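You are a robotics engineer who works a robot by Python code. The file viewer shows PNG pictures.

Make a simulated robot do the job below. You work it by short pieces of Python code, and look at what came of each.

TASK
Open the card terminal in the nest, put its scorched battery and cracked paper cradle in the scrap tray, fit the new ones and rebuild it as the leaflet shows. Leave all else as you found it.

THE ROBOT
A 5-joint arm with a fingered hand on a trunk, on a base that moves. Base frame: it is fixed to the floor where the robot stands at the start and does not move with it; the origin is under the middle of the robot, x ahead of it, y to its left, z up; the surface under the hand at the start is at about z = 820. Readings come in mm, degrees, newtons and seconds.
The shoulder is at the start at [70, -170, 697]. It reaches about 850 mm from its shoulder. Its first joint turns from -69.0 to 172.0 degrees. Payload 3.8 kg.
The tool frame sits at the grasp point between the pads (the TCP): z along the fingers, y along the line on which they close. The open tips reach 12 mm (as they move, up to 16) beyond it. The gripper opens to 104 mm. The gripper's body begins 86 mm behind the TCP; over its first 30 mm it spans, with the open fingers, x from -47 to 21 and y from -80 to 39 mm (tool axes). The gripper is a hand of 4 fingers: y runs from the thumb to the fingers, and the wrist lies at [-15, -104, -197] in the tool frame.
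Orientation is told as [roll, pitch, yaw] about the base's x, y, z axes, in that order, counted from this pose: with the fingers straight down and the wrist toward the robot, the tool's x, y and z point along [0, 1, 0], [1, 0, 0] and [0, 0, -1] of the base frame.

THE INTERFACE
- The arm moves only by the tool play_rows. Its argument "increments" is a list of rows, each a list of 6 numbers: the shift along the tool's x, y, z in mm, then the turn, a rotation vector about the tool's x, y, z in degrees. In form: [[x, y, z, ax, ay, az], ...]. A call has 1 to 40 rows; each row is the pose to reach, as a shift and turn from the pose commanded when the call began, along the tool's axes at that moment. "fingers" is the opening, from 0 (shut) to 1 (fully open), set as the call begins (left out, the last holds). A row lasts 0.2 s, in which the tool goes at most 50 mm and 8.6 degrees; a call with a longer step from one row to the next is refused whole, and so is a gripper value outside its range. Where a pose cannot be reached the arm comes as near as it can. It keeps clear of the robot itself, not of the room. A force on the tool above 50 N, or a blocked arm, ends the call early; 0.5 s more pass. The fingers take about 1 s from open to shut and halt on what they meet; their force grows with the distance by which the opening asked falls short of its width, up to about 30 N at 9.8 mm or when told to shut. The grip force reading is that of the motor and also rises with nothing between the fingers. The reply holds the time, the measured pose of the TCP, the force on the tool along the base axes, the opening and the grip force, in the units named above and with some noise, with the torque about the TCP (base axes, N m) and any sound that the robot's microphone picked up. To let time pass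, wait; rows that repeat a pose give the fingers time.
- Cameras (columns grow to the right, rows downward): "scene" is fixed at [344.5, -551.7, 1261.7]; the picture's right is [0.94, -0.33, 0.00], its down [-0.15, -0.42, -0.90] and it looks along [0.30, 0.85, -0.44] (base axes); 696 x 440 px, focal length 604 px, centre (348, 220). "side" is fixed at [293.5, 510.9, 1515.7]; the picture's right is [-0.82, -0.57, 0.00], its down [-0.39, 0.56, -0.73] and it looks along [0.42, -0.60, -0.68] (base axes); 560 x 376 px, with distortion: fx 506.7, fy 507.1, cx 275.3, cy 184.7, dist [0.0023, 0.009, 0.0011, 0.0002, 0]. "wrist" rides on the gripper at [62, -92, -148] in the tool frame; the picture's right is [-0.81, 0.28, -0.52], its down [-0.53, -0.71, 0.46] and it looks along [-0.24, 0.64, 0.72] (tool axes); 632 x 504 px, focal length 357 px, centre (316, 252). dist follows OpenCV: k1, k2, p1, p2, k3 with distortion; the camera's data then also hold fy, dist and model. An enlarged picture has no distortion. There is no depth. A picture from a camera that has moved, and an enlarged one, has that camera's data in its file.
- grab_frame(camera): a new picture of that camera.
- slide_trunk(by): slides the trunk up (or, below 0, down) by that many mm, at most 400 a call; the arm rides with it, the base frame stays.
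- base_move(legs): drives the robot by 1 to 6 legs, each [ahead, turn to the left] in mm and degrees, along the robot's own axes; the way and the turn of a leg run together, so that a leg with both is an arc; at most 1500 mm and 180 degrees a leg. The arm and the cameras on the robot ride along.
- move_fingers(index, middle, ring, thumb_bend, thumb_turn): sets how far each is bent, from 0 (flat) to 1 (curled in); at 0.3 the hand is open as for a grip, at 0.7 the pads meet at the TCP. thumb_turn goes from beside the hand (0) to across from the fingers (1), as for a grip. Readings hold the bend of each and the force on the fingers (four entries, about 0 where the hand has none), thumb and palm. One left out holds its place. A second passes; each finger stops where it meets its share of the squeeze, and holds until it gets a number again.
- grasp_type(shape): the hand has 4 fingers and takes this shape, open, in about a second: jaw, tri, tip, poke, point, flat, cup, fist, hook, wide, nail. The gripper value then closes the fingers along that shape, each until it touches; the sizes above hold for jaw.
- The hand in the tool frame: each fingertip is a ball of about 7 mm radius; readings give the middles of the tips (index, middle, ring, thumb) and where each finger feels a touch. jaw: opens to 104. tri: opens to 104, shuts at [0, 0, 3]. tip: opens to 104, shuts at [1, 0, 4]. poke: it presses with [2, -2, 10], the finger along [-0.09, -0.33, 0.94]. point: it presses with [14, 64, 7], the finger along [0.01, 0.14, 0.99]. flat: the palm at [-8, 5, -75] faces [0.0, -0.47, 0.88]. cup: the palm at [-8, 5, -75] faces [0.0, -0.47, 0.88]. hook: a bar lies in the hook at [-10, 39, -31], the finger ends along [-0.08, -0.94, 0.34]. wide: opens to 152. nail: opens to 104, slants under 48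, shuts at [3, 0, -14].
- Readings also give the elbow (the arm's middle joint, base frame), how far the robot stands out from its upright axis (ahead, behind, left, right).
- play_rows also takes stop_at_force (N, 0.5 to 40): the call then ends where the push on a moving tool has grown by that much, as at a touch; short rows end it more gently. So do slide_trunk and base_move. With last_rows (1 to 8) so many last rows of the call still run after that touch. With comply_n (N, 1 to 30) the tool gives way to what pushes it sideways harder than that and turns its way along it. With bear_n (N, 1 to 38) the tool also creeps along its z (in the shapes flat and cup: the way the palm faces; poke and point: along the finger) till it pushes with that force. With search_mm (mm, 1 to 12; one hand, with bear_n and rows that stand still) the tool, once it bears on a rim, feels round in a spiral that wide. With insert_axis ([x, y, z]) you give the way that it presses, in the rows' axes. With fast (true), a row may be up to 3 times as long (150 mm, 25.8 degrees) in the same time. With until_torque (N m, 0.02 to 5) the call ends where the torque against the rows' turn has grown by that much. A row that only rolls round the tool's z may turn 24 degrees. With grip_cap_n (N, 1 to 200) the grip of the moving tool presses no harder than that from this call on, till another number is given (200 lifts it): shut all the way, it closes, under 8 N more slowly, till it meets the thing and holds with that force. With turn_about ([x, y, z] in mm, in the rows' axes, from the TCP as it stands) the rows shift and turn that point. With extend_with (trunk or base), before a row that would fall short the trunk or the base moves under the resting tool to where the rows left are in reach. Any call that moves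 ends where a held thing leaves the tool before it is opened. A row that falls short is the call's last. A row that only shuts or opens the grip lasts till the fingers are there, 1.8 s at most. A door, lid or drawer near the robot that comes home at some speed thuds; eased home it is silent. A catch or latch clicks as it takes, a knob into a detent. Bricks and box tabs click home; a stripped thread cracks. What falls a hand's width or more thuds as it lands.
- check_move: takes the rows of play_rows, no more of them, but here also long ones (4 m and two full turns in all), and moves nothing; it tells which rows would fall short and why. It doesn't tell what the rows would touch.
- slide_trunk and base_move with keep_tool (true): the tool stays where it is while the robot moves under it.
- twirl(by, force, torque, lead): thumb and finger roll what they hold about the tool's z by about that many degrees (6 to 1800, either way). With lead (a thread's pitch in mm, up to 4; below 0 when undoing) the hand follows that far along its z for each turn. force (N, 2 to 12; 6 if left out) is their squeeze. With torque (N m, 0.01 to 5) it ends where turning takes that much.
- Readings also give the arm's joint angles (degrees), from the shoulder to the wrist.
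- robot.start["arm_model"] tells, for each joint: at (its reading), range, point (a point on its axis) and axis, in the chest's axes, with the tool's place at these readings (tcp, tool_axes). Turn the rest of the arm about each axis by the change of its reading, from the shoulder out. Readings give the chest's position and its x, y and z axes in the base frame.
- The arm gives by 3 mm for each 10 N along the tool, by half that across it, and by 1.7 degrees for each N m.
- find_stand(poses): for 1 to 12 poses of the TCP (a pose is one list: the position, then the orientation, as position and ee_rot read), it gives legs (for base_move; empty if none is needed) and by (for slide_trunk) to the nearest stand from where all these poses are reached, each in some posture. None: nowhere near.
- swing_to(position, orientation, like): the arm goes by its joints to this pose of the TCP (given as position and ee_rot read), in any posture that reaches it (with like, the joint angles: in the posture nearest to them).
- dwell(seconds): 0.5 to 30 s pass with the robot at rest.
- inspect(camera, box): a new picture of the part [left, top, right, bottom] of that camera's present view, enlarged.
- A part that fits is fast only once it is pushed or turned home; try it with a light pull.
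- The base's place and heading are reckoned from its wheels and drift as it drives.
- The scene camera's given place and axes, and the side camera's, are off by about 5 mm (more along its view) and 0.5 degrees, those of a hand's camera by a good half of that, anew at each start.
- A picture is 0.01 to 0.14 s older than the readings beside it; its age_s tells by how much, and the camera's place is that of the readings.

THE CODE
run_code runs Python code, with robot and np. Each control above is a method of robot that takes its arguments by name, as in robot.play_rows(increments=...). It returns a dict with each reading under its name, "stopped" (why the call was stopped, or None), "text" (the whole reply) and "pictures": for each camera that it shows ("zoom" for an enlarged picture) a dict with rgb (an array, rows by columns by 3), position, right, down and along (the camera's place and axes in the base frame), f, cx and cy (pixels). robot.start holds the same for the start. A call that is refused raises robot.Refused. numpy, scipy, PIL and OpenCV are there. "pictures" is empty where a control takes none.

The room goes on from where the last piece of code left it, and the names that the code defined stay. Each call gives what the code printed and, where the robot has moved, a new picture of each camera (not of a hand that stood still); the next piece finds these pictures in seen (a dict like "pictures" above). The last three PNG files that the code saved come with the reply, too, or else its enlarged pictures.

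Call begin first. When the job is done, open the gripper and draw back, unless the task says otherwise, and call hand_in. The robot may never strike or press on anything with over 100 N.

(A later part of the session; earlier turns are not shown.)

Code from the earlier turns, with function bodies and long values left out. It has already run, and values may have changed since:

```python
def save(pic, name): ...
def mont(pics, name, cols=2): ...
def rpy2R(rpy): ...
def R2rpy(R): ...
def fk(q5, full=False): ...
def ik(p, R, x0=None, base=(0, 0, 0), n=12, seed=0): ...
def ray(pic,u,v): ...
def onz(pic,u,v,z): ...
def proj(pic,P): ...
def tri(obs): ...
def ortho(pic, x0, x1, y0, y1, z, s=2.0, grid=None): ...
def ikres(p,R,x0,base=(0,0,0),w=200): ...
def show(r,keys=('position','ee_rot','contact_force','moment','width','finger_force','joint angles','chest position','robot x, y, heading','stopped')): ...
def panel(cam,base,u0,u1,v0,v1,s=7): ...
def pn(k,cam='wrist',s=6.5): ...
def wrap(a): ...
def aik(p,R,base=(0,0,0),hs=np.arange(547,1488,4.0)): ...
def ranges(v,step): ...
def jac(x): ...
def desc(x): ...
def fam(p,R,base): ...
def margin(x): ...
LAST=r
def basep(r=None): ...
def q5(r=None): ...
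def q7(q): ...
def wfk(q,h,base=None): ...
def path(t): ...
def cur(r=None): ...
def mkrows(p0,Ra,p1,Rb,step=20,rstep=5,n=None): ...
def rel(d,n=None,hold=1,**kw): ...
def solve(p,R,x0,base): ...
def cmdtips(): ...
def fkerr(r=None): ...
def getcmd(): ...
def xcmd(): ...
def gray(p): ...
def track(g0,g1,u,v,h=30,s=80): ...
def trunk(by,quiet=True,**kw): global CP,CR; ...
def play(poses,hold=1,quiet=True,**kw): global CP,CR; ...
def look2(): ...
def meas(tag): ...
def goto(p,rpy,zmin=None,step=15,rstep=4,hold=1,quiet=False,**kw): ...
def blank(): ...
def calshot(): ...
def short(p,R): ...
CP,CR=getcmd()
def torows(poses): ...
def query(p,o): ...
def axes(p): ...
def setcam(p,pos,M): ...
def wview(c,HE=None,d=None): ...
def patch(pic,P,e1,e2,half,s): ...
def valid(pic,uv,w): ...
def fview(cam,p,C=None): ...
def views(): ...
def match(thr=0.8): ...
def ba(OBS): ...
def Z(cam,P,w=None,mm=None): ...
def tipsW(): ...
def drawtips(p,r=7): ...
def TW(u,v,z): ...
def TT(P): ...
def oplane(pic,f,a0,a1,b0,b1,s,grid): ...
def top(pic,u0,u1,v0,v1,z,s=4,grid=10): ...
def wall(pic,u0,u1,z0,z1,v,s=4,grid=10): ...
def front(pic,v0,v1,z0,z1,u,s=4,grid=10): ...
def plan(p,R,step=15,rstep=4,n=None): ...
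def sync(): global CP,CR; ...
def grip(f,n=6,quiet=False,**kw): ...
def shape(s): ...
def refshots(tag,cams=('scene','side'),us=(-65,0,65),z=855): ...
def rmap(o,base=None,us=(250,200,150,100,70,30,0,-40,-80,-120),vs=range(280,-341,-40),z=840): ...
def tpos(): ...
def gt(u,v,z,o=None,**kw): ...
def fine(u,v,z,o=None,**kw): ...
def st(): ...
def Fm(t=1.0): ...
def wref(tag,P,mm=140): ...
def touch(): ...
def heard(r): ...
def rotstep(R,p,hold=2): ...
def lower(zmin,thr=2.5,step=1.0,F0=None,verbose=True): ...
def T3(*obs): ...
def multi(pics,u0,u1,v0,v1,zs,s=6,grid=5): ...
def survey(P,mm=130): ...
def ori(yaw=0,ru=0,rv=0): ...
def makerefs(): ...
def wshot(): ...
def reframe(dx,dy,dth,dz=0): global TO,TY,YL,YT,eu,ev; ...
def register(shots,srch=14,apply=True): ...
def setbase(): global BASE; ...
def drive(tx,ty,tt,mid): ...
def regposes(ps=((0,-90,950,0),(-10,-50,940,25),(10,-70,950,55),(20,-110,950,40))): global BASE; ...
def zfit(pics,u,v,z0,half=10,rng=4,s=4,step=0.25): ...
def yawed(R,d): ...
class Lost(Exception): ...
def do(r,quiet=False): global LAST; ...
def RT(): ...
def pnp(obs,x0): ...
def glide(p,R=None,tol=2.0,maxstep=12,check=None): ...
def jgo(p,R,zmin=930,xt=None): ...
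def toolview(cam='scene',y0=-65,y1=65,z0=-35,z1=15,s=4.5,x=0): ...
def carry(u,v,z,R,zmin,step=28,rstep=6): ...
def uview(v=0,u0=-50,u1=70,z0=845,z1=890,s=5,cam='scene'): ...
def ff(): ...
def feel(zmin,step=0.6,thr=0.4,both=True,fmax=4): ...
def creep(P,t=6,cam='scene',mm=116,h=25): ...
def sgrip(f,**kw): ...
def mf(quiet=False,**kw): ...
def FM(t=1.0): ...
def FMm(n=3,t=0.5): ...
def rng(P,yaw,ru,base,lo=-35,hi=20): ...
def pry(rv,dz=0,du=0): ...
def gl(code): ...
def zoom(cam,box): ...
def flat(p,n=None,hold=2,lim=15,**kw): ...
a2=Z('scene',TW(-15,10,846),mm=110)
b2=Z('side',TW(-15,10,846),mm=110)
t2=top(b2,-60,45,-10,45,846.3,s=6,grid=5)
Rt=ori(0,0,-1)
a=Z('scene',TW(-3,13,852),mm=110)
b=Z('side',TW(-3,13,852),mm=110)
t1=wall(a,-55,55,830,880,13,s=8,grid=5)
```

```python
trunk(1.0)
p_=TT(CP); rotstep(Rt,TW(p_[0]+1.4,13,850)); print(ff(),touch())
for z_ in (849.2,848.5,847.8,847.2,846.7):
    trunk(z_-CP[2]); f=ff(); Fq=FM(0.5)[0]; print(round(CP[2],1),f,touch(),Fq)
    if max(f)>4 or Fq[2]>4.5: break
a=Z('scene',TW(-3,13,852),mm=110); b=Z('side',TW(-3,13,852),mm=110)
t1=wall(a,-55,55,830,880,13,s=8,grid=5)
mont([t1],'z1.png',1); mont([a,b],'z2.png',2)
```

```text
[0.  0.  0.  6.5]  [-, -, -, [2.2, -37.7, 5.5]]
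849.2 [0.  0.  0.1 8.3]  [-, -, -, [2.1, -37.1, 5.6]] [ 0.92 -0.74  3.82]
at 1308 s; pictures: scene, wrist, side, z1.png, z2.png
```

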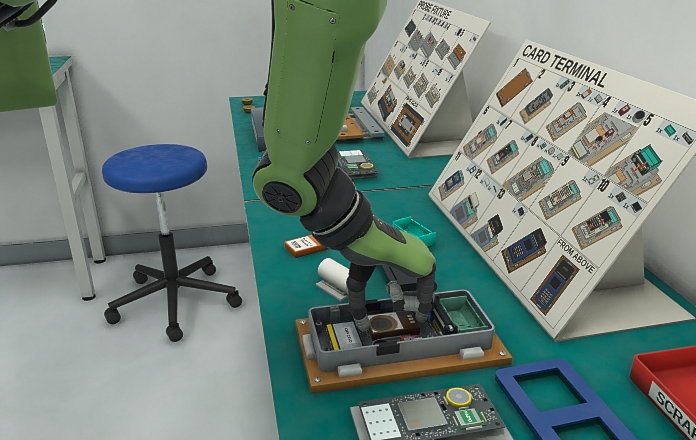

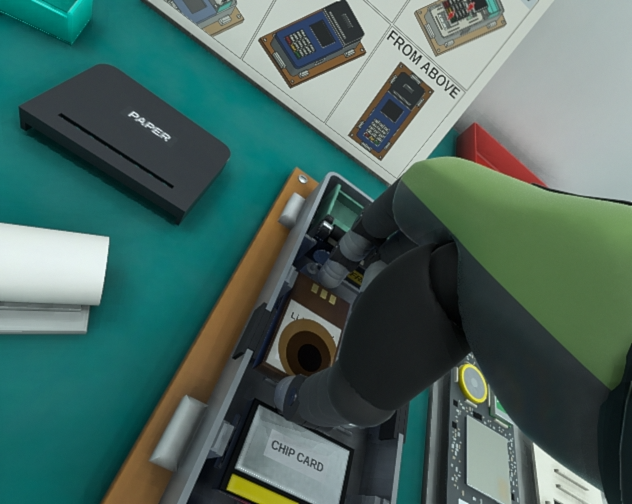

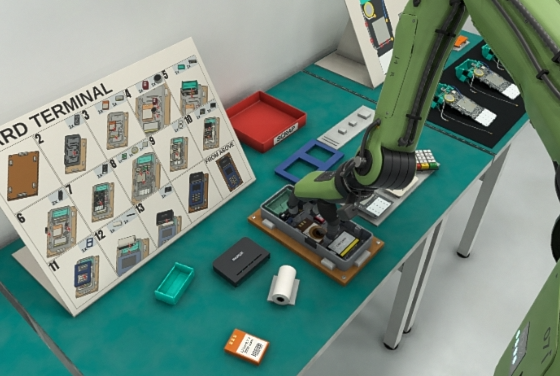

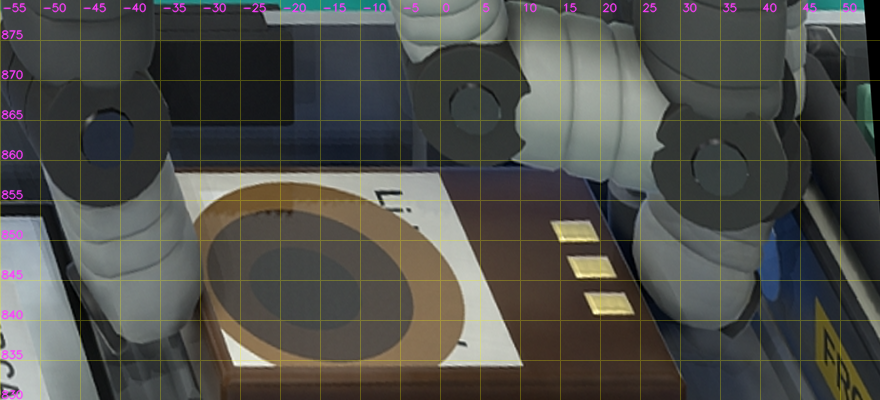

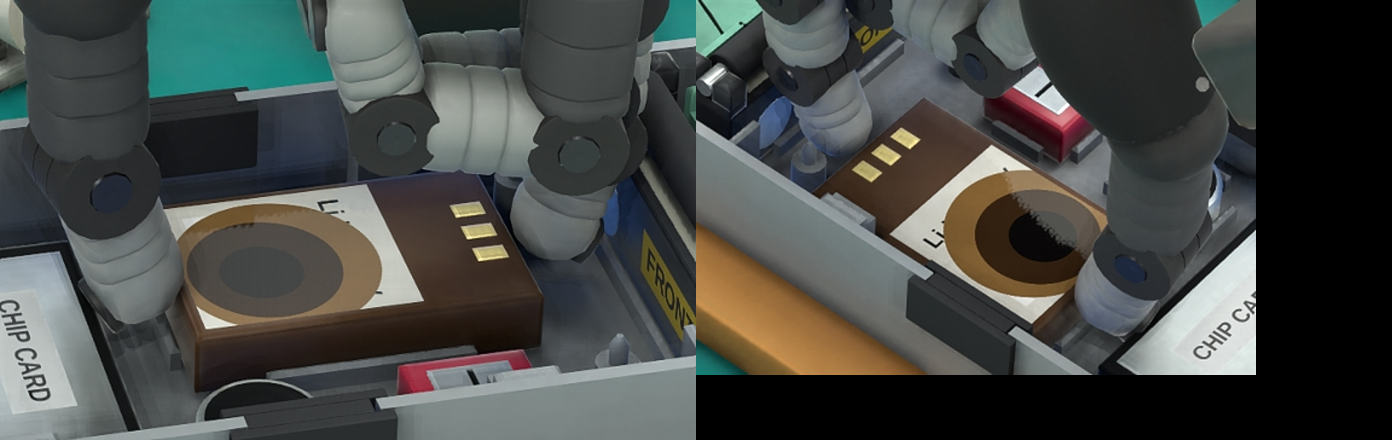

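```python
Rt=ori(0,0,1); p_=TT(CP)
rotstep(Rt,TW(p_[0]+0.1,13,848.0)); print(ff(),touch(),FM(0.5)[0])
for z_ in (847.3,846.6,846.0):
    trunk(z_-CP[2]); f=ff(); Fq=FM(0.5)[0]; print(round(CP[2],1),f,touch(),Fq)
    if Fq[2]>8: break
a=Z('scene',TW(-3,13,852),mm=110)
t1=wall(a,-55,55,830,870,13,s=8,grid=5)
sgrip(0,grip_cap_n=6); print(FMm(2),ff(),touch())
a=Z('scene',TW(-3,13,852),mm=110); b=Z('side',TW(-3,13,852),mm=110)
t2=wall(a,-55,55,830,870,13,s=8,grid=5)
mont([t1,t2],'z1.png',1); mont([a,b],'z2.png',2)
```

```text
[0.1 0.1 0.  3. ]  [-, -, -, [1.8, -33.7, 5.0]] [-0.52 -0.21  2.61]
847.3 [0.3 0.1 0.1 4.6]  [[0.8, 46.5, -6.1], -, -, [2.6, -34.0, 5.1]] [-0.57 -0.36  4.37]
846.6 [1.1 0.1 0.1 8.5]  [[0.5, 45.7, -7.0], -, -, [1.4, -35.4, 6.3]] [ 0.15 -0.06 11.84]
w 51.3 f 5.8 [5.6, 0.1, 0.0, 0.0, 10.8, 0.0] tips [[0.9, 31.9, 4.2], [-9.3, -3.8, -57.8], [-25.3, -4.6, -65.4], [-0.2, -33.1, 2.8]] F [-0.3, 0.0, 3.9]
(array([-0.55, -0.01,  3.46]), array([0.03, 0.08, 0.01])) [ 5.4  0.   0.  10.5]  [[1.1, 26.9, 4.1], -, -, [1.1, -31.7, 4.6]]
at 1315 s; pictures: scene, wrist, side, z1.png, z2.png
```

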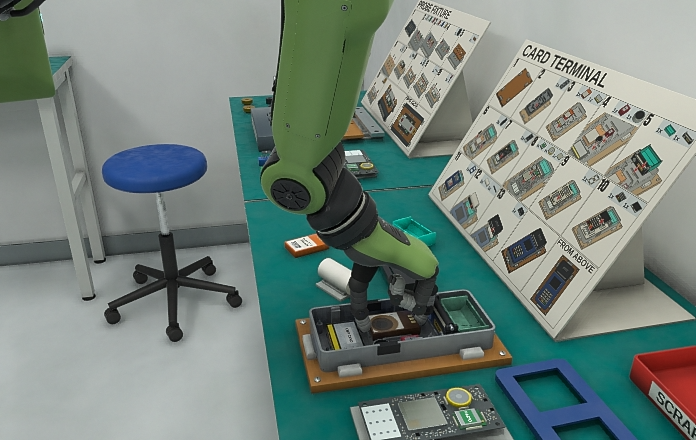

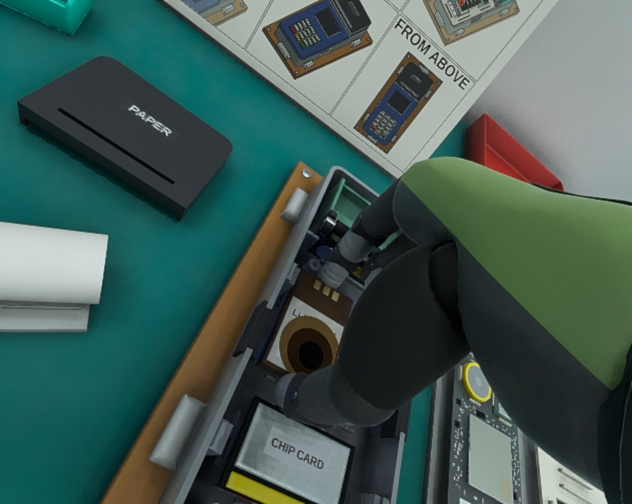

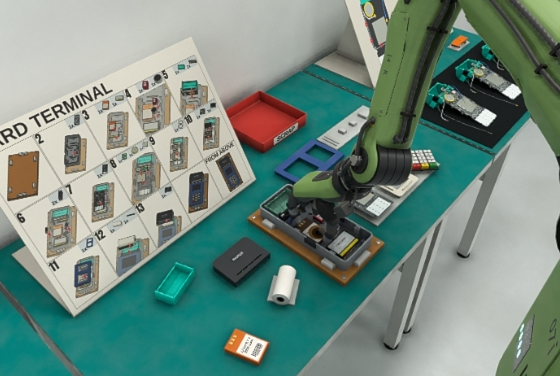

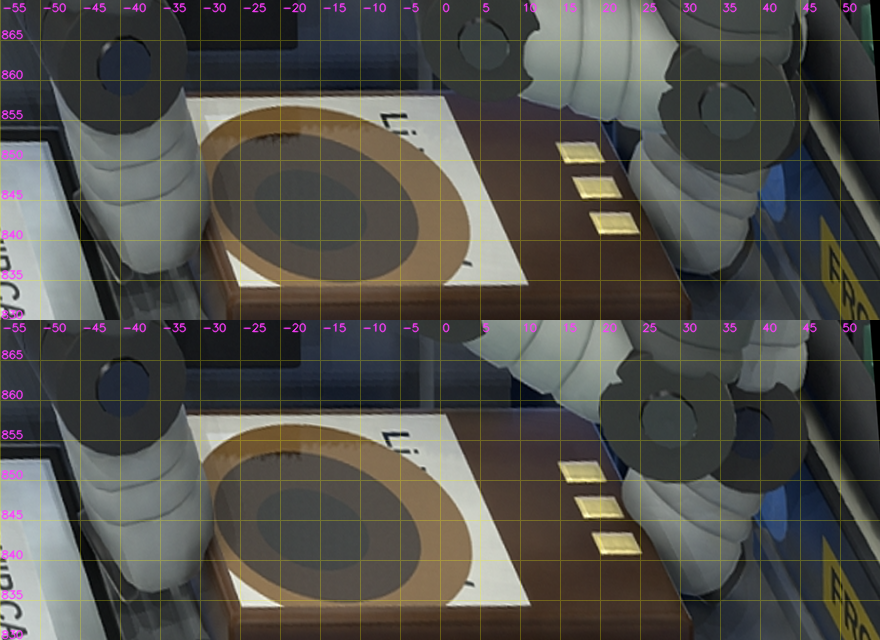

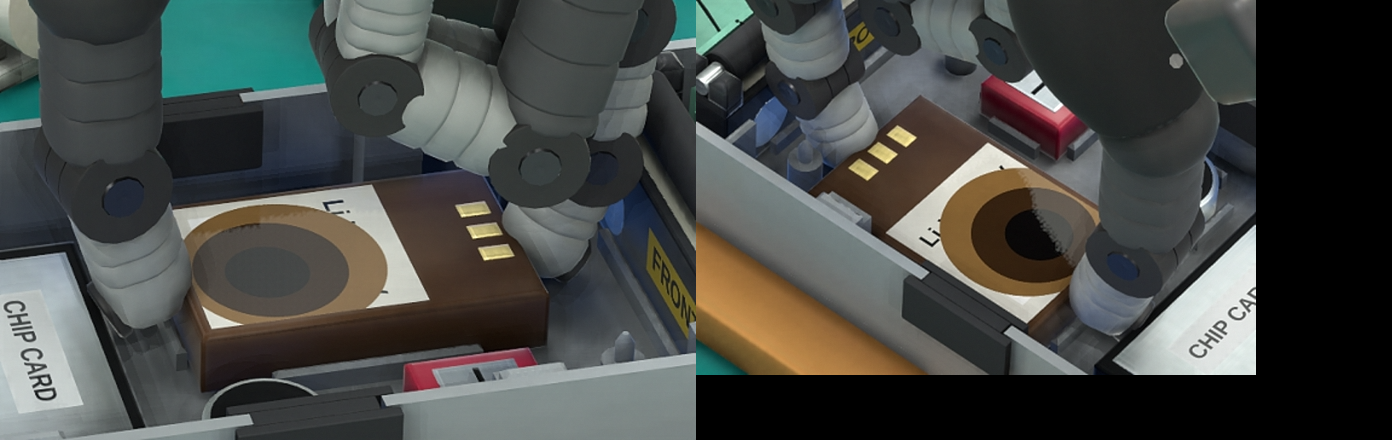

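```python
BATSEAT=(TT(CP).copy(),CR.copy()); print(BATSEAT[0])
try:
    for dz in (1,1,1,1.5,2):
        trunk(dz); h_=heard(LAST); Fq=FM(0.5)[0]; print(round(CP[2],1),Fq,ff(),LAST['width'],touch(),h_)
        if Fq[2]<-1.6: break
except Lost as e: print('LOST',e)
a=Z('scene',TW(-15,10,850),mm=150); b=Z('side',TW(-15,10,850),mm=150)
mont([a,b],'z1.png',2)
```

```text
[ -1.89  13.   846.6 ]
847.6 [ 0.29 -0.45  3.91] [ 5.4  0.   0.  10.3] 51.3  [[0.8, 27.0, 3.2], -, -, [0.6, -31.8, 4.8]] []
848.6 [-1.34 -0.98 -1.62] [4.  0.1 0.1 5.5] 51.2  [[0.8, 26.9, 3.7], -, -, [-0.1, -29.2, 5.1]] []
at 1317 s; pictures: scene, wrist, side, z1.png
```

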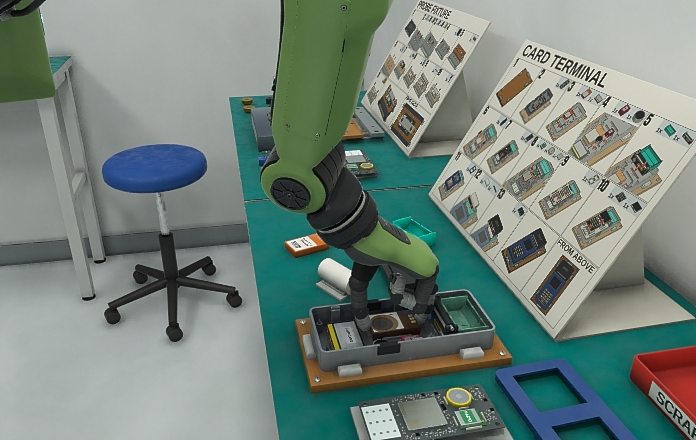

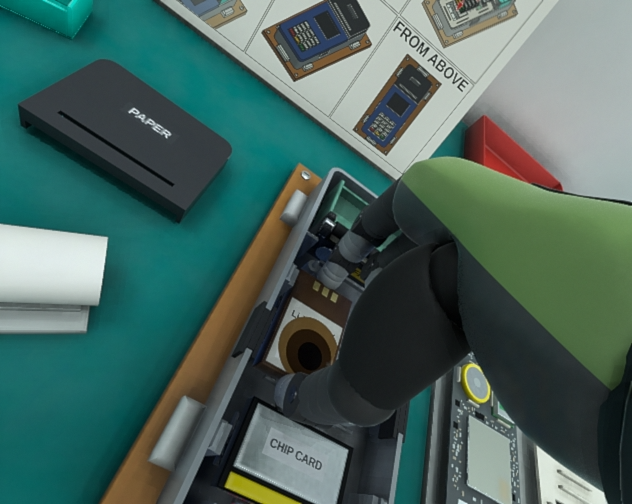

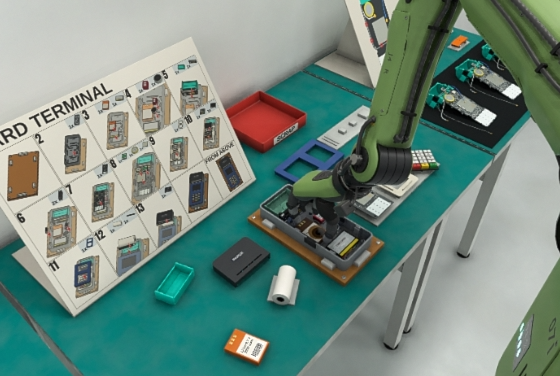

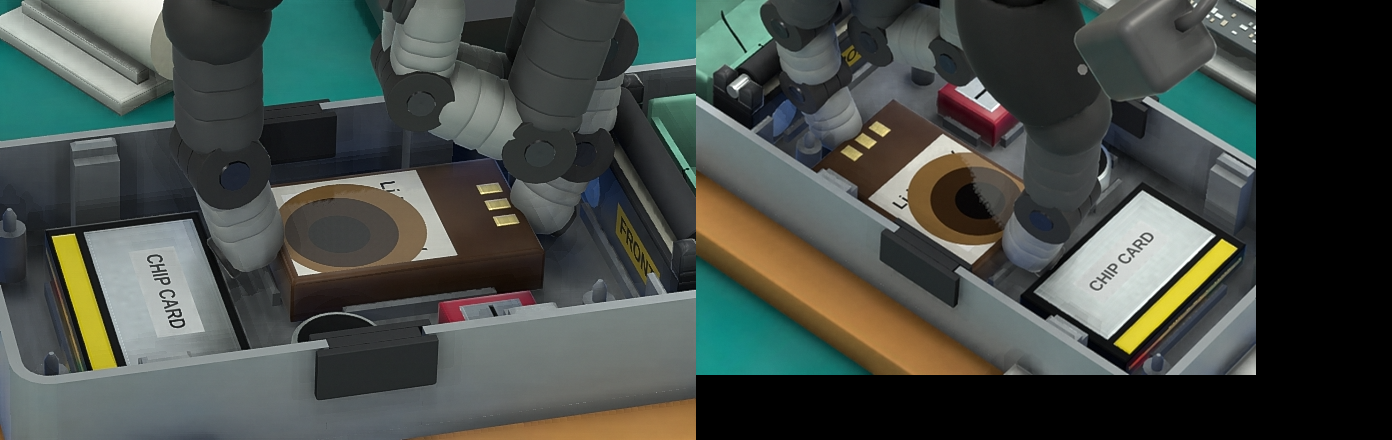

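```python
p_=TT(CP)
try:
    rotstep(Rt,TW(p_[0]-0.6,p_[1]-0.4,p_[2]+0.3)); print(FM(0.5)[0],ff(),touch(),heard(LAST))
    for dz in (1,1,1):
        trunk(dz); h_=heard(LAST); Fq=FM(0.5)[0]; print(round(CP[2],1),Fq,ff(),LAST['width'],touch(),h_)
except Lost as e: print('LOST',e)
a=Z('scene',TW(-15,10,850),mm=230); b=Z('side',TW(-15,10,850),mm=150)
mont([a,b],'z1.png',2)
```

```text
[-0.69  0.39 -1.73] [4.8 0.  0.1 5.4]  [[1.4, 26.4, 4.6], -, -, [-0.1, -29.3, 5.9]] []
849.9 [-0.27  0.15 -1.28] [4.9 0.1 0.1 5. ] 51.4  [[0.8, 27.3, 3.3], -, -, [0.5, -29.8, 4.2]] []
850.9 [-0.23  0.3  -1.73] [4.8 0.  0.  5.1] 51.1  [[0.9, 27.0, 4.0], -, -, [-0.1, -29.5, 4.6]] []
851.9 [-0.29  0.08 -1.44] [4.8 0.  0.1 4.8] 51.1  [[1.5, 26.8, 4.5], -, -, [0.1, -29.1, 5.0]] []
at 1322 s; pictures: scene, wrist, side, z1.png
```

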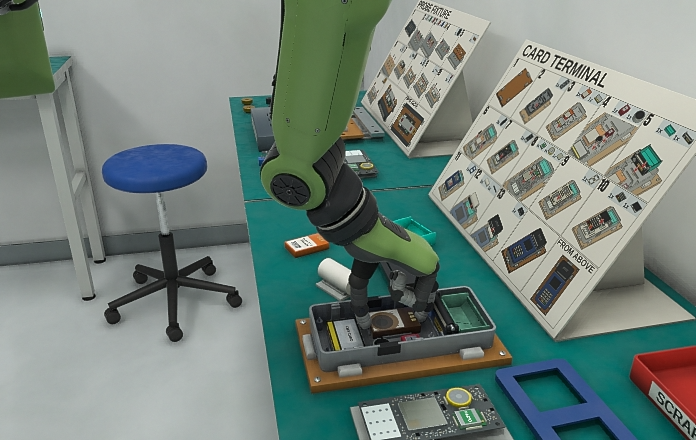

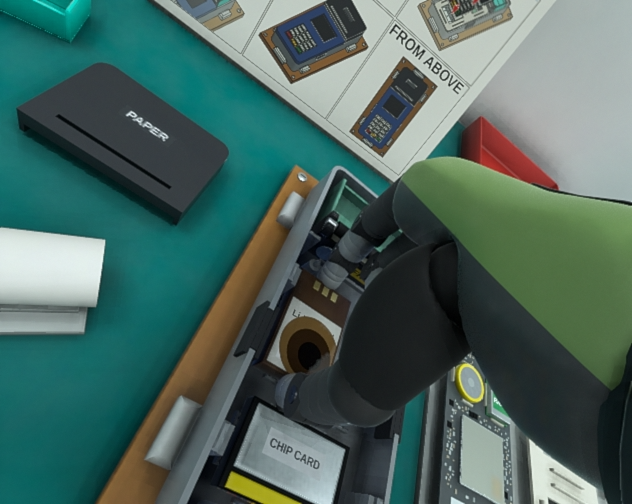

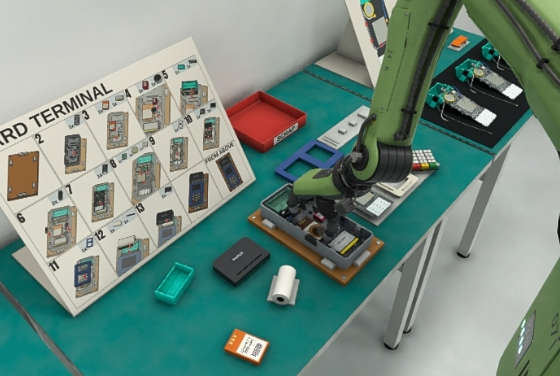

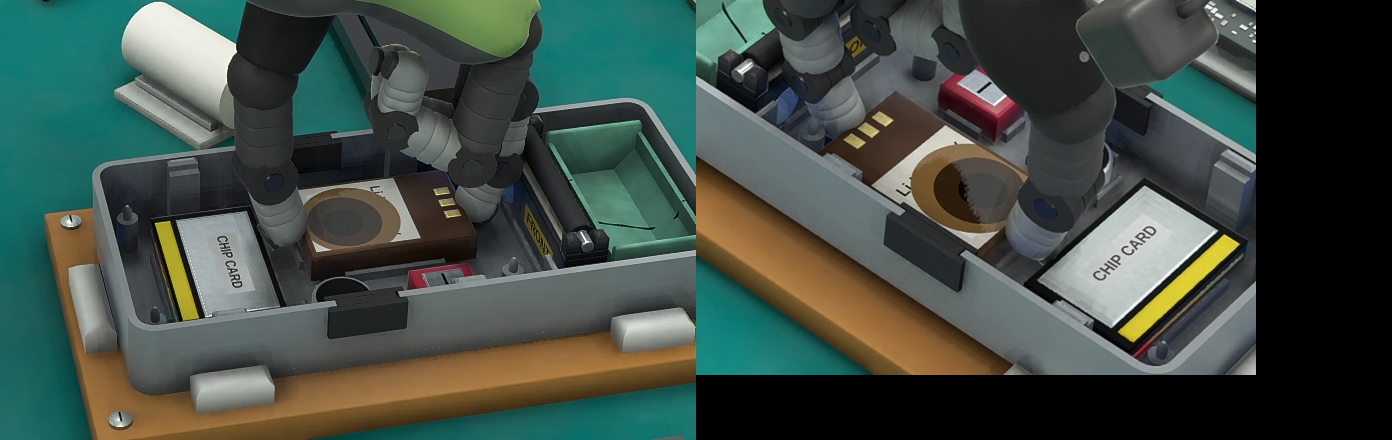

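```python
trunk(847.6-CP[2]); print(FM(0.5),ff())
try:
    sgrip(0,grip_cap_n=18)
    p_=CP.copy()
    rotstep(ori(4,0,1),p_+[0,0,0.8],hold=1); print(LAST['contact_force'],LAST['moment'],LAST['finger forces'],heard(LAST))
    for dz in (1.5,1.5):
        trunk(dz); h_=heard(LAST); print(round(CP[2],1),LAST['contact_force'],LAST['moment'],LAST['finger forces'],LAST['width'],touch(),h_)
        if h_: break
    print(FM(0.5),ff(),LAST['finger_force'])
except Lost as e: print('LOST',e)
a=Z('scene',TW(-15,10,850),mm=230); b=Z('side',TW(-15,10,850),mm=150)
mont([a,b],'z1.png',2)
```

```text
(array([-0.26,  0.22, -0.44]), array([ 0.01,  0.08, -0.02])) [5.  0.1 0.1 5.4]
w 47.4 f 17.9 [17.8, 0.0, 0.0, 0.0, 18.8, 0.0] tips [[0.3, 33.2, 3.4], [-8.7, -2.4, -59.2], [-25.0, -4.0, -66.3], [-1.2, -33.1, 2.3]] F [0.3, 0.3, 4.8]
position [593.3, -18.3, 857.3] | ee_rot [0.0, 1.2, -2.5] | contact_force [0.0, -0.6, -0.6] | moment [0.01, -0.04, -0.04] | width 9.9 | finger_force 0.1 | joint [-60.5, 127.8, 0.0, 125.7, 0.0, -44.9, 138.4] | chest [129.1, 237.6, 1239.3] | robot [127.6, 238.8, 10.0] | stopped stopped in row 2: the held thing left the tool; the commanded pose is now the measured one
   >> heard: pop
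LOST stopped in row 2: the held thing left the tool; the commanded pose is now the measured one
at 1326 s; pictures: scene, wrist, side, z1.png
```

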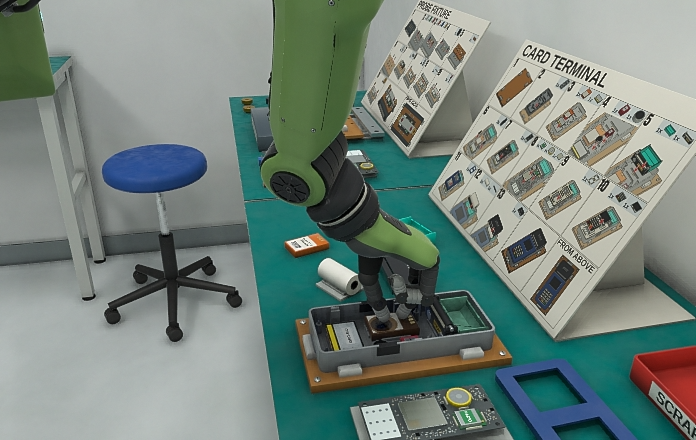

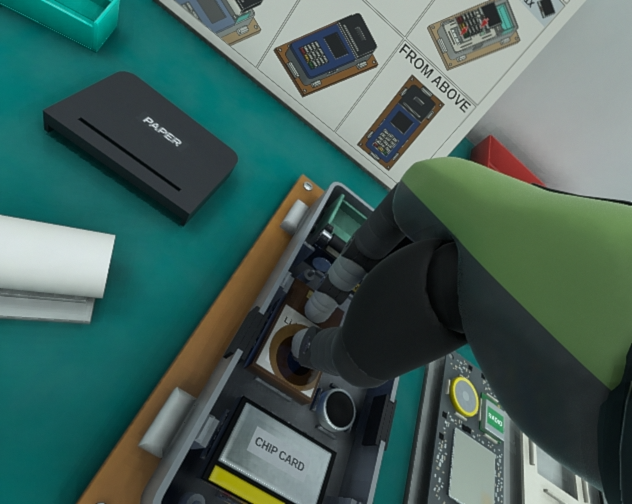

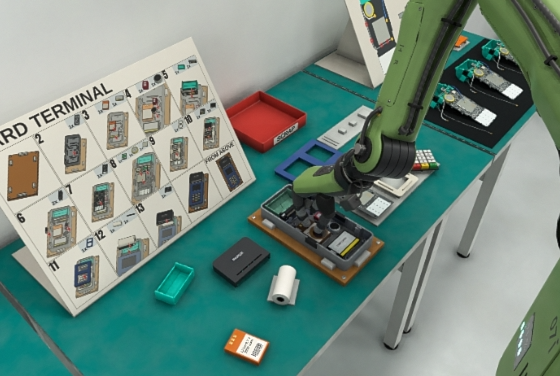

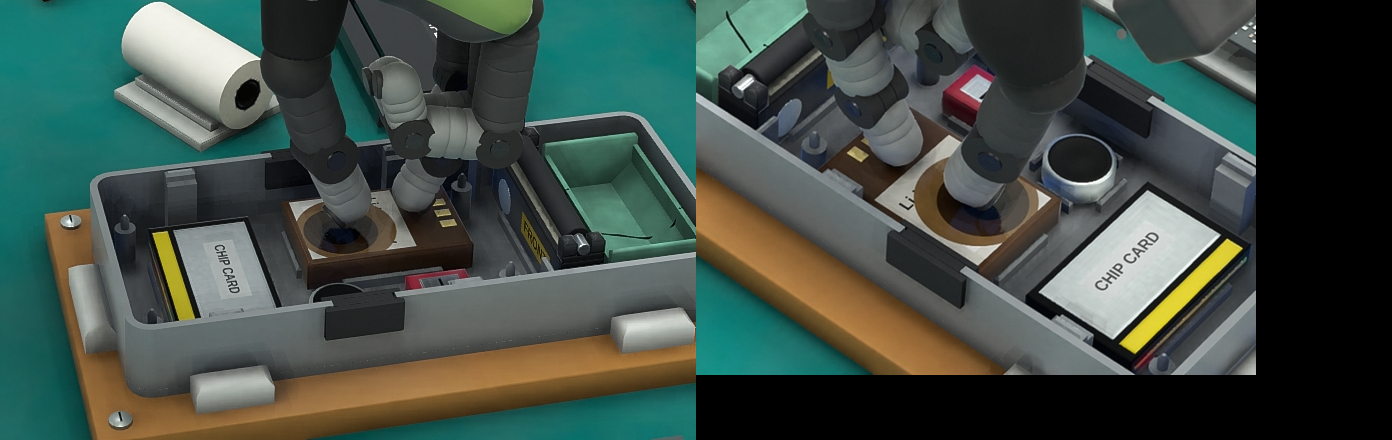

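```python
trunk(35); sgrip(0.515,grip_cap_n=5)
trunk(25)
a=Z('scene',TW(0,0,848),mm=240); b=Z('side',TW(0,0,848),mm=220)
t1=top(a,-105,105,-50,50,846.2,s=6,grid=10); t2=top(b,-105,105,-50,50,846.2,s=6,grid=10)
mont([t1,t2],'z1.png',1); mont([a,b],'z2.png',2)
```

```text
w 52.8 f 0.1 [0.0, 0.0, 0.0, 0.0, 0.0, 0.1] tips [[1.5, 34.3, 3.8], [-8.1, -3.6, -46.7], [-25.1, -6.9, -56.0], [-0.4, -35.0, 2.9]] F [0.0, 0.5, -0.4]
at 1330 s; pictures: scene, wrist, side, z1.png, z2.png
```

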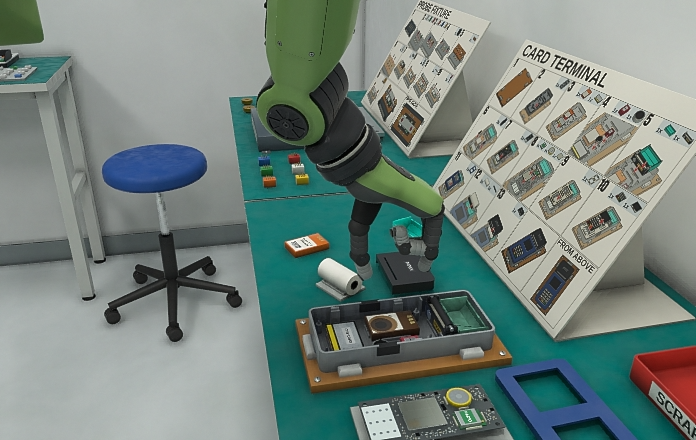

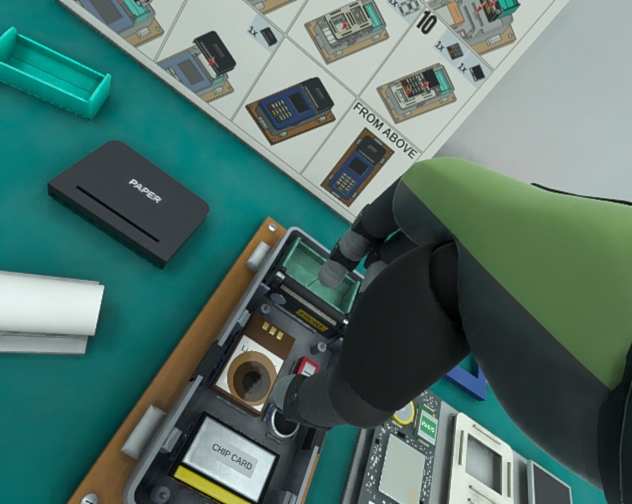

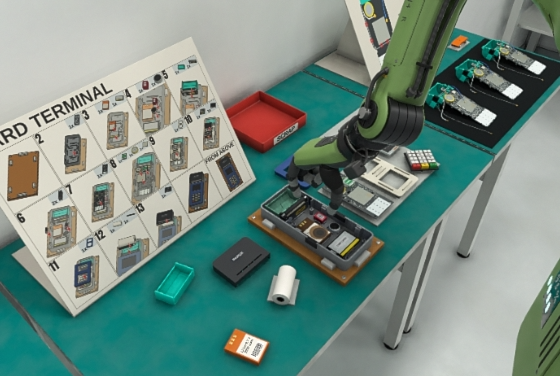

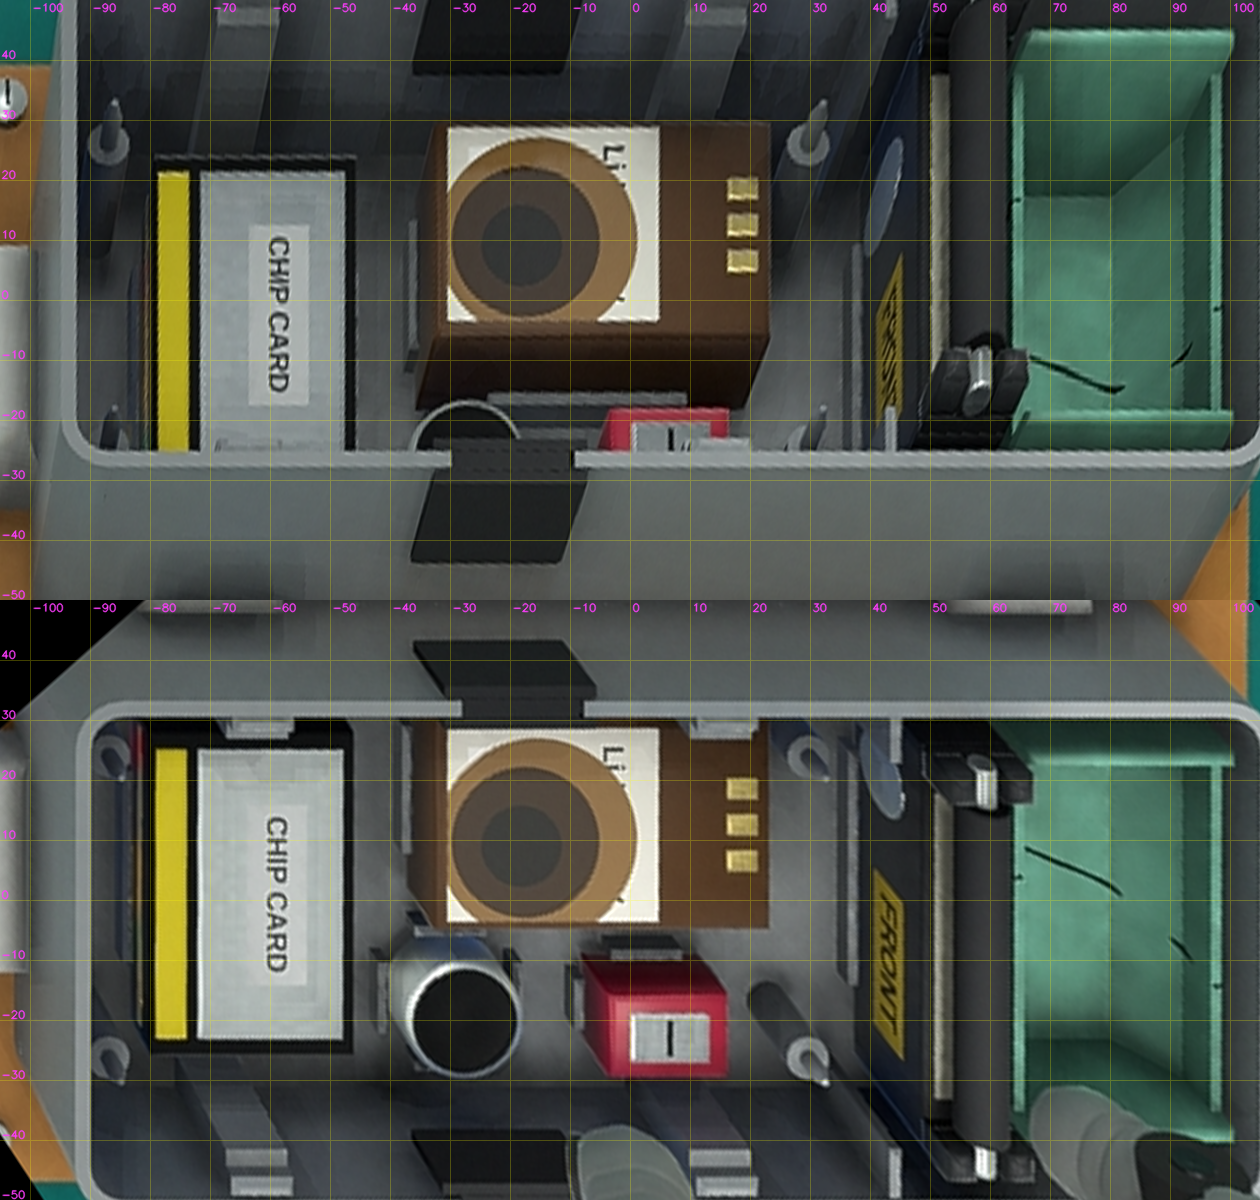

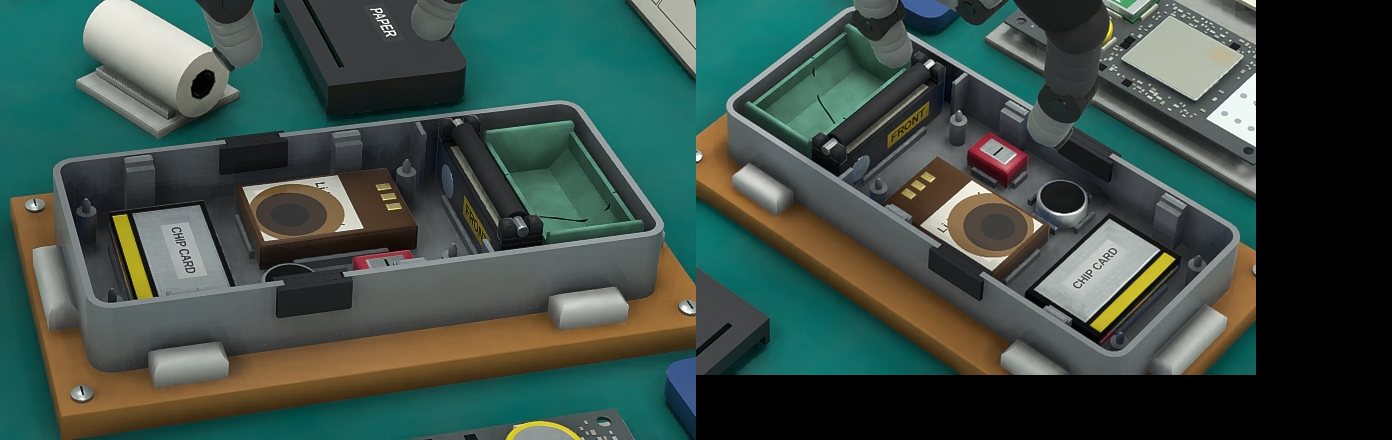

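```python
grip(0.60); grip(0.52,grip_cap_n=4)
Rt=ori(0,0,1)
gt(-3.2,12.2,875,Rt,zmin=870)
fine(-3.2,12.2,858,Rt,zmin=856)
for z_ in (854,852.5,851.5,850.7,850,849.3,848.6,848.0,847.5):
    trunk(z_-CP[2]); h_=heard(LAST); Fq=FM(0.5)[0]; f=ff(); print(round(CP[2],1),f,touch(),Fq,h_)
    if Fq[2]>1.3: break
a=Z('scene',TW(-3,13,852),mm=110)
t1=wall(a,-55,55,830,870,12.2,s=8,grid=5); mont([t1],'z1.png',1)
```

```text
w 61.3 f 0.0 [0.1, 0.1, 0.0, 0.0, 0.0, 0.0] tips [[-0.2, 38.0, 4.1], [-8.1, -3.6, -46.7], [-25.1, -6.9, -56.0], [-0.1, -39.5, 2.7]] F [0.9, 0.0, 0.4]
w 53.8 f 0.0 [0.1, 0.1, 0.0, 0.1, 0.0, 0.0] tips [[-0.1, 33.8, 3.9], [-8.1, -3.6, -46.7], [-25.1, -7.6, -55.2], [1.1, -34.9, 2.8]] F [0.2, -0.7, 0.7]
T cmd [ -3.28  11.95 857.84] [-0.01  1.01 -6.27] read [ -3.87  13.78 857.8 ] [-0.1, 1.0, -6.3] F [-0.1, 0.1, -0.3] w 53.8 
854.0 [0. 0. 0. 0.] - [ 0.02 -0.53  0.02] []
852.5 [0.1 0.  0.  0.1] - [-0.52  0.15  0.09] []
851.5 [0.1 0.  0.1 0. ] - [-0.21  0.13  0.33] []
850.7 [0.  0.1 0.  0.1] - [ 0.14 -0.09 -0.17] []
850.0 [0.  0.1 0.  0.3]  [-, -, -, [0.0, -28.4, 6.7]] [-0.67  0.01  0.35] []
849.3 [0.  0.  0.  0.7]  [-, -, -, [-0.5, -28.7, 7.2]] [-0.05 -0.11  0.25] []
848.6 [0.2 0.1 0.  0.7]  [-, -, -, [1.0, -33.8, 7.5]] [0.1  0.03 0.74] []
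848.0 [0.4 0.  0.1 3.8]  [[-0.5, 28.4, 3.8], -, -, [1.8, -35.5, 5.6]] [ 0.53 -0.08  2.42] []
at 1345 s; pictures: scene, wrist, side, z1.png
```

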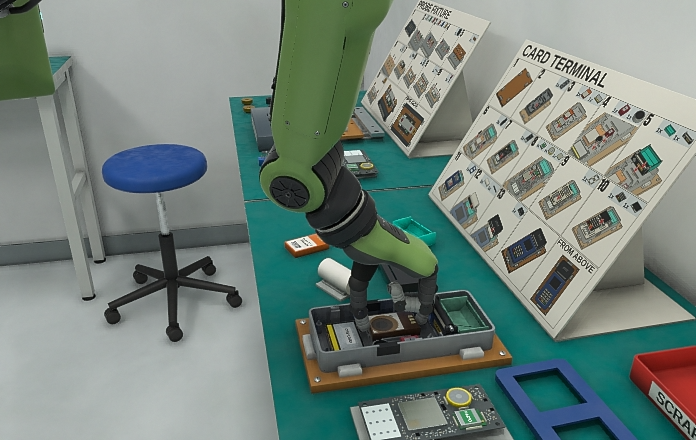

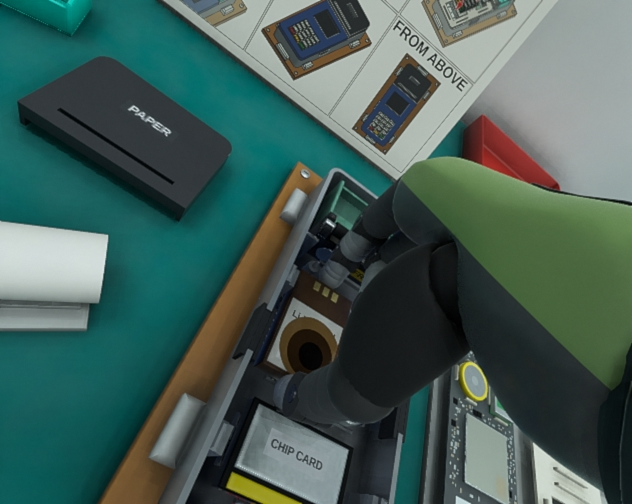

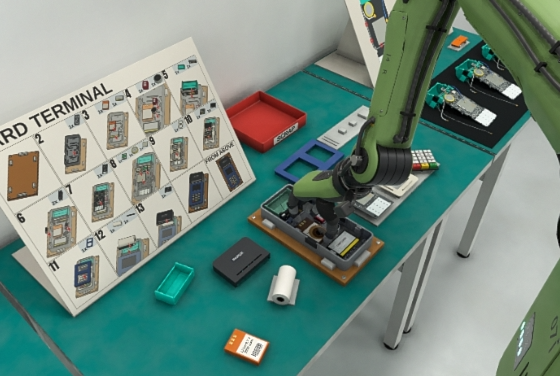

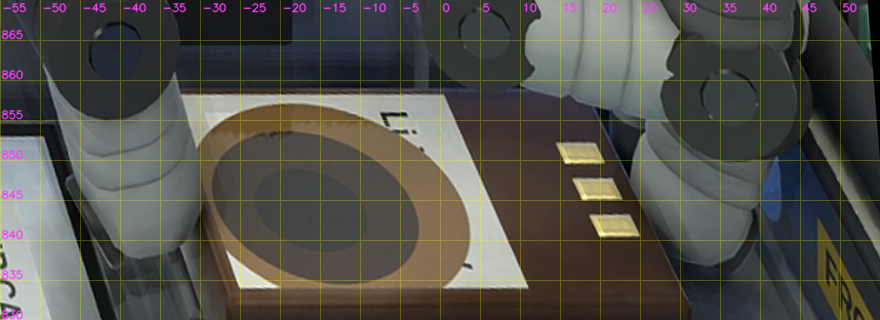

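```python
trunk(-0.6); print(FM(0.5)[0],ff(),touch(),heard(LAST))
try:
    sgrip(0,grip_cap_n=3); print(touch())
    trunk(2); print(FM(0.5)[0],ff(),touch(),LAST['width'])
    trunk(3); print(FM(0.5)[0],ff(),touch(),LAST['width'])
    a=Z('scene',TW(-3,13,852),mm=110); t1=wall(a,-55,55,835,870,12.2,s=8,grid=5)
    for i in range(3): print(FM(1)[0],LAST['finger forces'],touch(),LAST['width'])
    a=Z('scene',TW(-3,13,852),mm=110); t2=wall(a,-55,55,835,870,12.2,s=8,grid=5)
    mont([t1,t2],'z1.png',1)
except Lost as e: print('LOST',e)
```

```text
[0.21 0.14 1.05] [0.5 0.  0.1 4.4]  [-, -, -, [2.0, -37.1, 6.0]] []
w 52.2 f 3.0 [2.2, 0.1, 0.0, 0.0, 3.5, 0.0] tips [[0.0, 32.8, 3.8], [-9.0, -3.2, -52.0], [-25.0, -5.9, -60.0], [0.3, -33.9, 3.2]] F [0.6, -0.1, 2.3]
 [[0.4, 27.9, 4.1], -, -, [1.1, -30.1, 4.7]]
[ 0.12  0.03 -0.15] [2.9 0.  0.1 2.5]  [[-0.5, 27.4, 3.4], -, -, [0.5, -28.8, 5.8]] 52.2
[ 0.55 -0.08  0.36] [2.1 0.  0.1 1.5]  [[-0.5, 26.2, 4.5], -, -, [-0.5, -28.8, 8.9]] 48.3
[ 1.59 -0.24  2.7 ] [3.1, 0.0, 0.0, 0.1, 3.0, 0.0]  [[-0.5, 25.1, 5.3], -, -, [0.3, -29.1, 9.2]] 47.0
[ 1.97 -0.22  3.99] [3.0, 0.0, 0.0, 0.0, 4.3, 0.1]  [[-1.0, 26.7, 4.0], -, -, [-0.3, -29.0, 8.4]] 47.0
[ 1.45 -0.13  5.08] [3.2, 0.0, 0.0, 0.0, 5.3, 0.0]  [[-0.4, 25.7, 5.1], -, -, [-0.4, -28.7, 8.6]] 46.5
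at 1354 s; pictures: scene, wrist, side, z1.png
```

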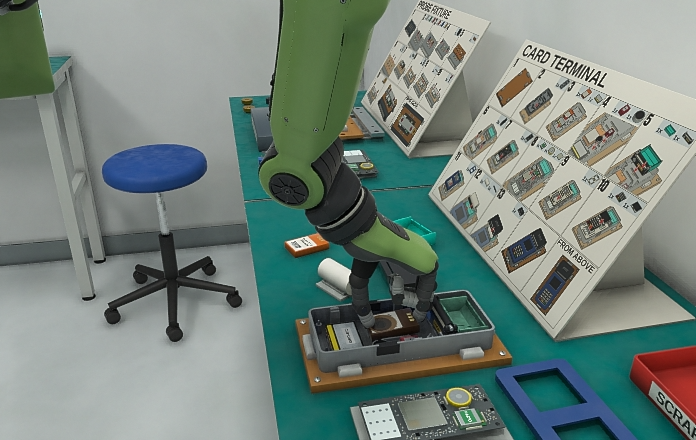

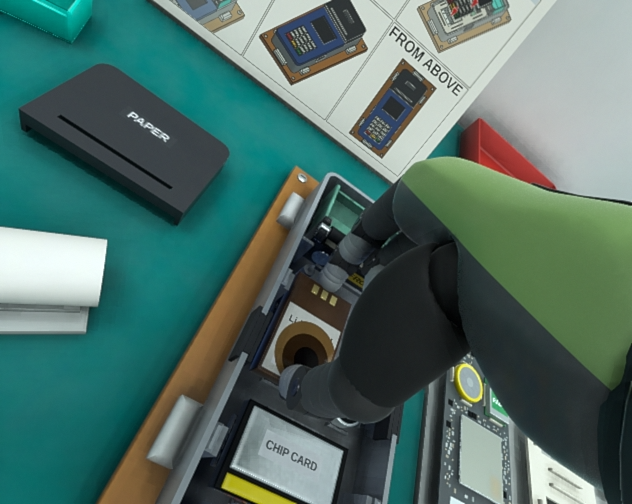

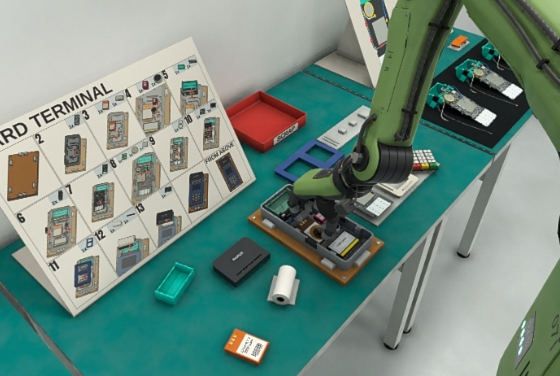

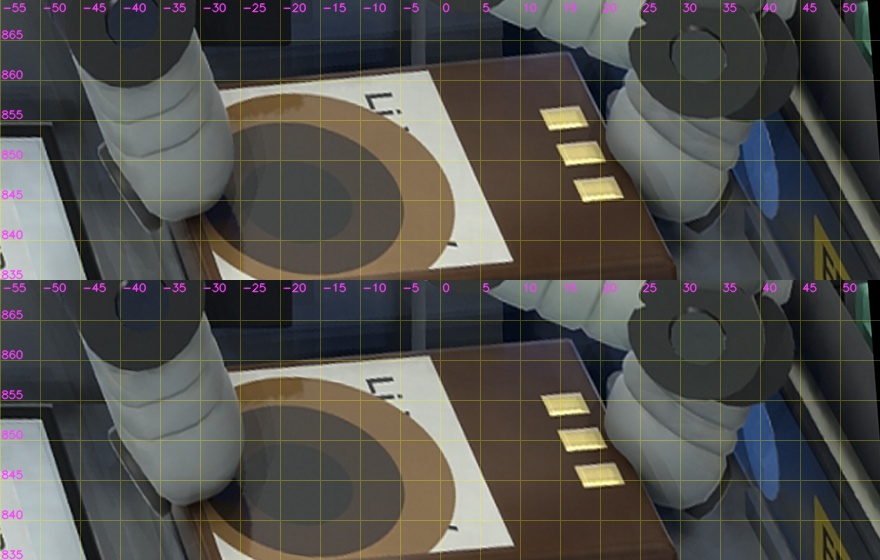

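```python
sgrip(0.53); print(heard(LAST))
trunk(40); print(heard(LAST))
shape('nail')
ims=[]
for f_ in (0.66,0.60,0.55,0.50,0.46):
    grip(f_,grip_cap_n=4); print(LAST['bend'])
    a=Z('scene',TW(-3,13,895),mm=150); ims.append(wall(a,-75,75,875,925,12.2,s=4.5,grid=5))
mont(ims,'z1.png',2); st()
```

```text
w 56.2 f 0.1 [0.1, 0.0, 0.1, 0.0, 0.0, 0.0] tips [[0.5, 34.7, 4.6], [-8.9, -3.9, -46.7], [-24.9, -7.5, -55.2], [-0.7, -35.7, 2.1]] F [-0.1, 0.0, 0.0]
[]
[]
w 69.2 f 0.1 [0.0, 0.1, 0.0, 0.0, 0.0, 0.1] tips [[-0.1, 40.9, 2.2], [-8.9, -3.9, -46.7], [-24.9, -7.5, -55.2], [1.3, -41.9, 1.2]] F [1.1, -0.6, 0.7]
[0.44, 0.93, 0.95, 0.41, 1.0]
w 62.3 f 0.0 [0.1, 0.0, 0.1, 0.1, 0.0, 0.0] tips [[-0.3, 37.5, -3.5], [-8.9, -3.9, -46.7], [-24.9, -7.5, -55.2], [-0.1, -37.9, -3.8]] F [-0.4, -0.3, -0.6]
[0.49, 0.93, 0.95, 0.39, 1.0]
w 57.2 f 0.1 [0.0, 0.0, 0.0, 0.0, 0.0, 0.0] tips [[-0.6, 36.4, -7.2], [-8.9, -3.9, -46.7], [-24.9, -7.5, -55.2], [-0.6, -35.8, -7.7]] F [-0.4, 0.5, -0.3]
[0.52, 0.93, 0.95, 0.38, 1.0]
w 51.9 f 0.2 [0.1, 0.0, 0.0, 0.0, 0.0, 0.0] tips [[0.8, 33.5, -10.9], [-8.9, -3.9, -46.7], [-24.9, -7.5, -55.2], [0.4, -34.1, -12.1]] F [-0.8, -0.8, 0.7]
[0.56, 0.93, 0.95, 0.38, 1.0]
w 51.7 f 3.9 [0.1, 0.0, 0.0, 0.1, 0.2, 0.0] tips [[0.7, 29.4, -12.2], [-9.0, -2.1, -54.7], [-24.9, -6.1, -63.2], [0.2, -30.1, -12.2]] F [0.4, 0.2, -0.4]
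[0.61, 0.98, 1.0, 0.39, 1.0]
T cmd [ -3.28  11.95 892.4 ] [-0.01  1.01 -6.27] read [ -2.27  12.05 892.3 ] [-0.1, 0.9, -6.1] F [0.4, 0.2, -0.4] w 51.7
at 1372 s; pictures: scene, wrist, side, z1.png
```

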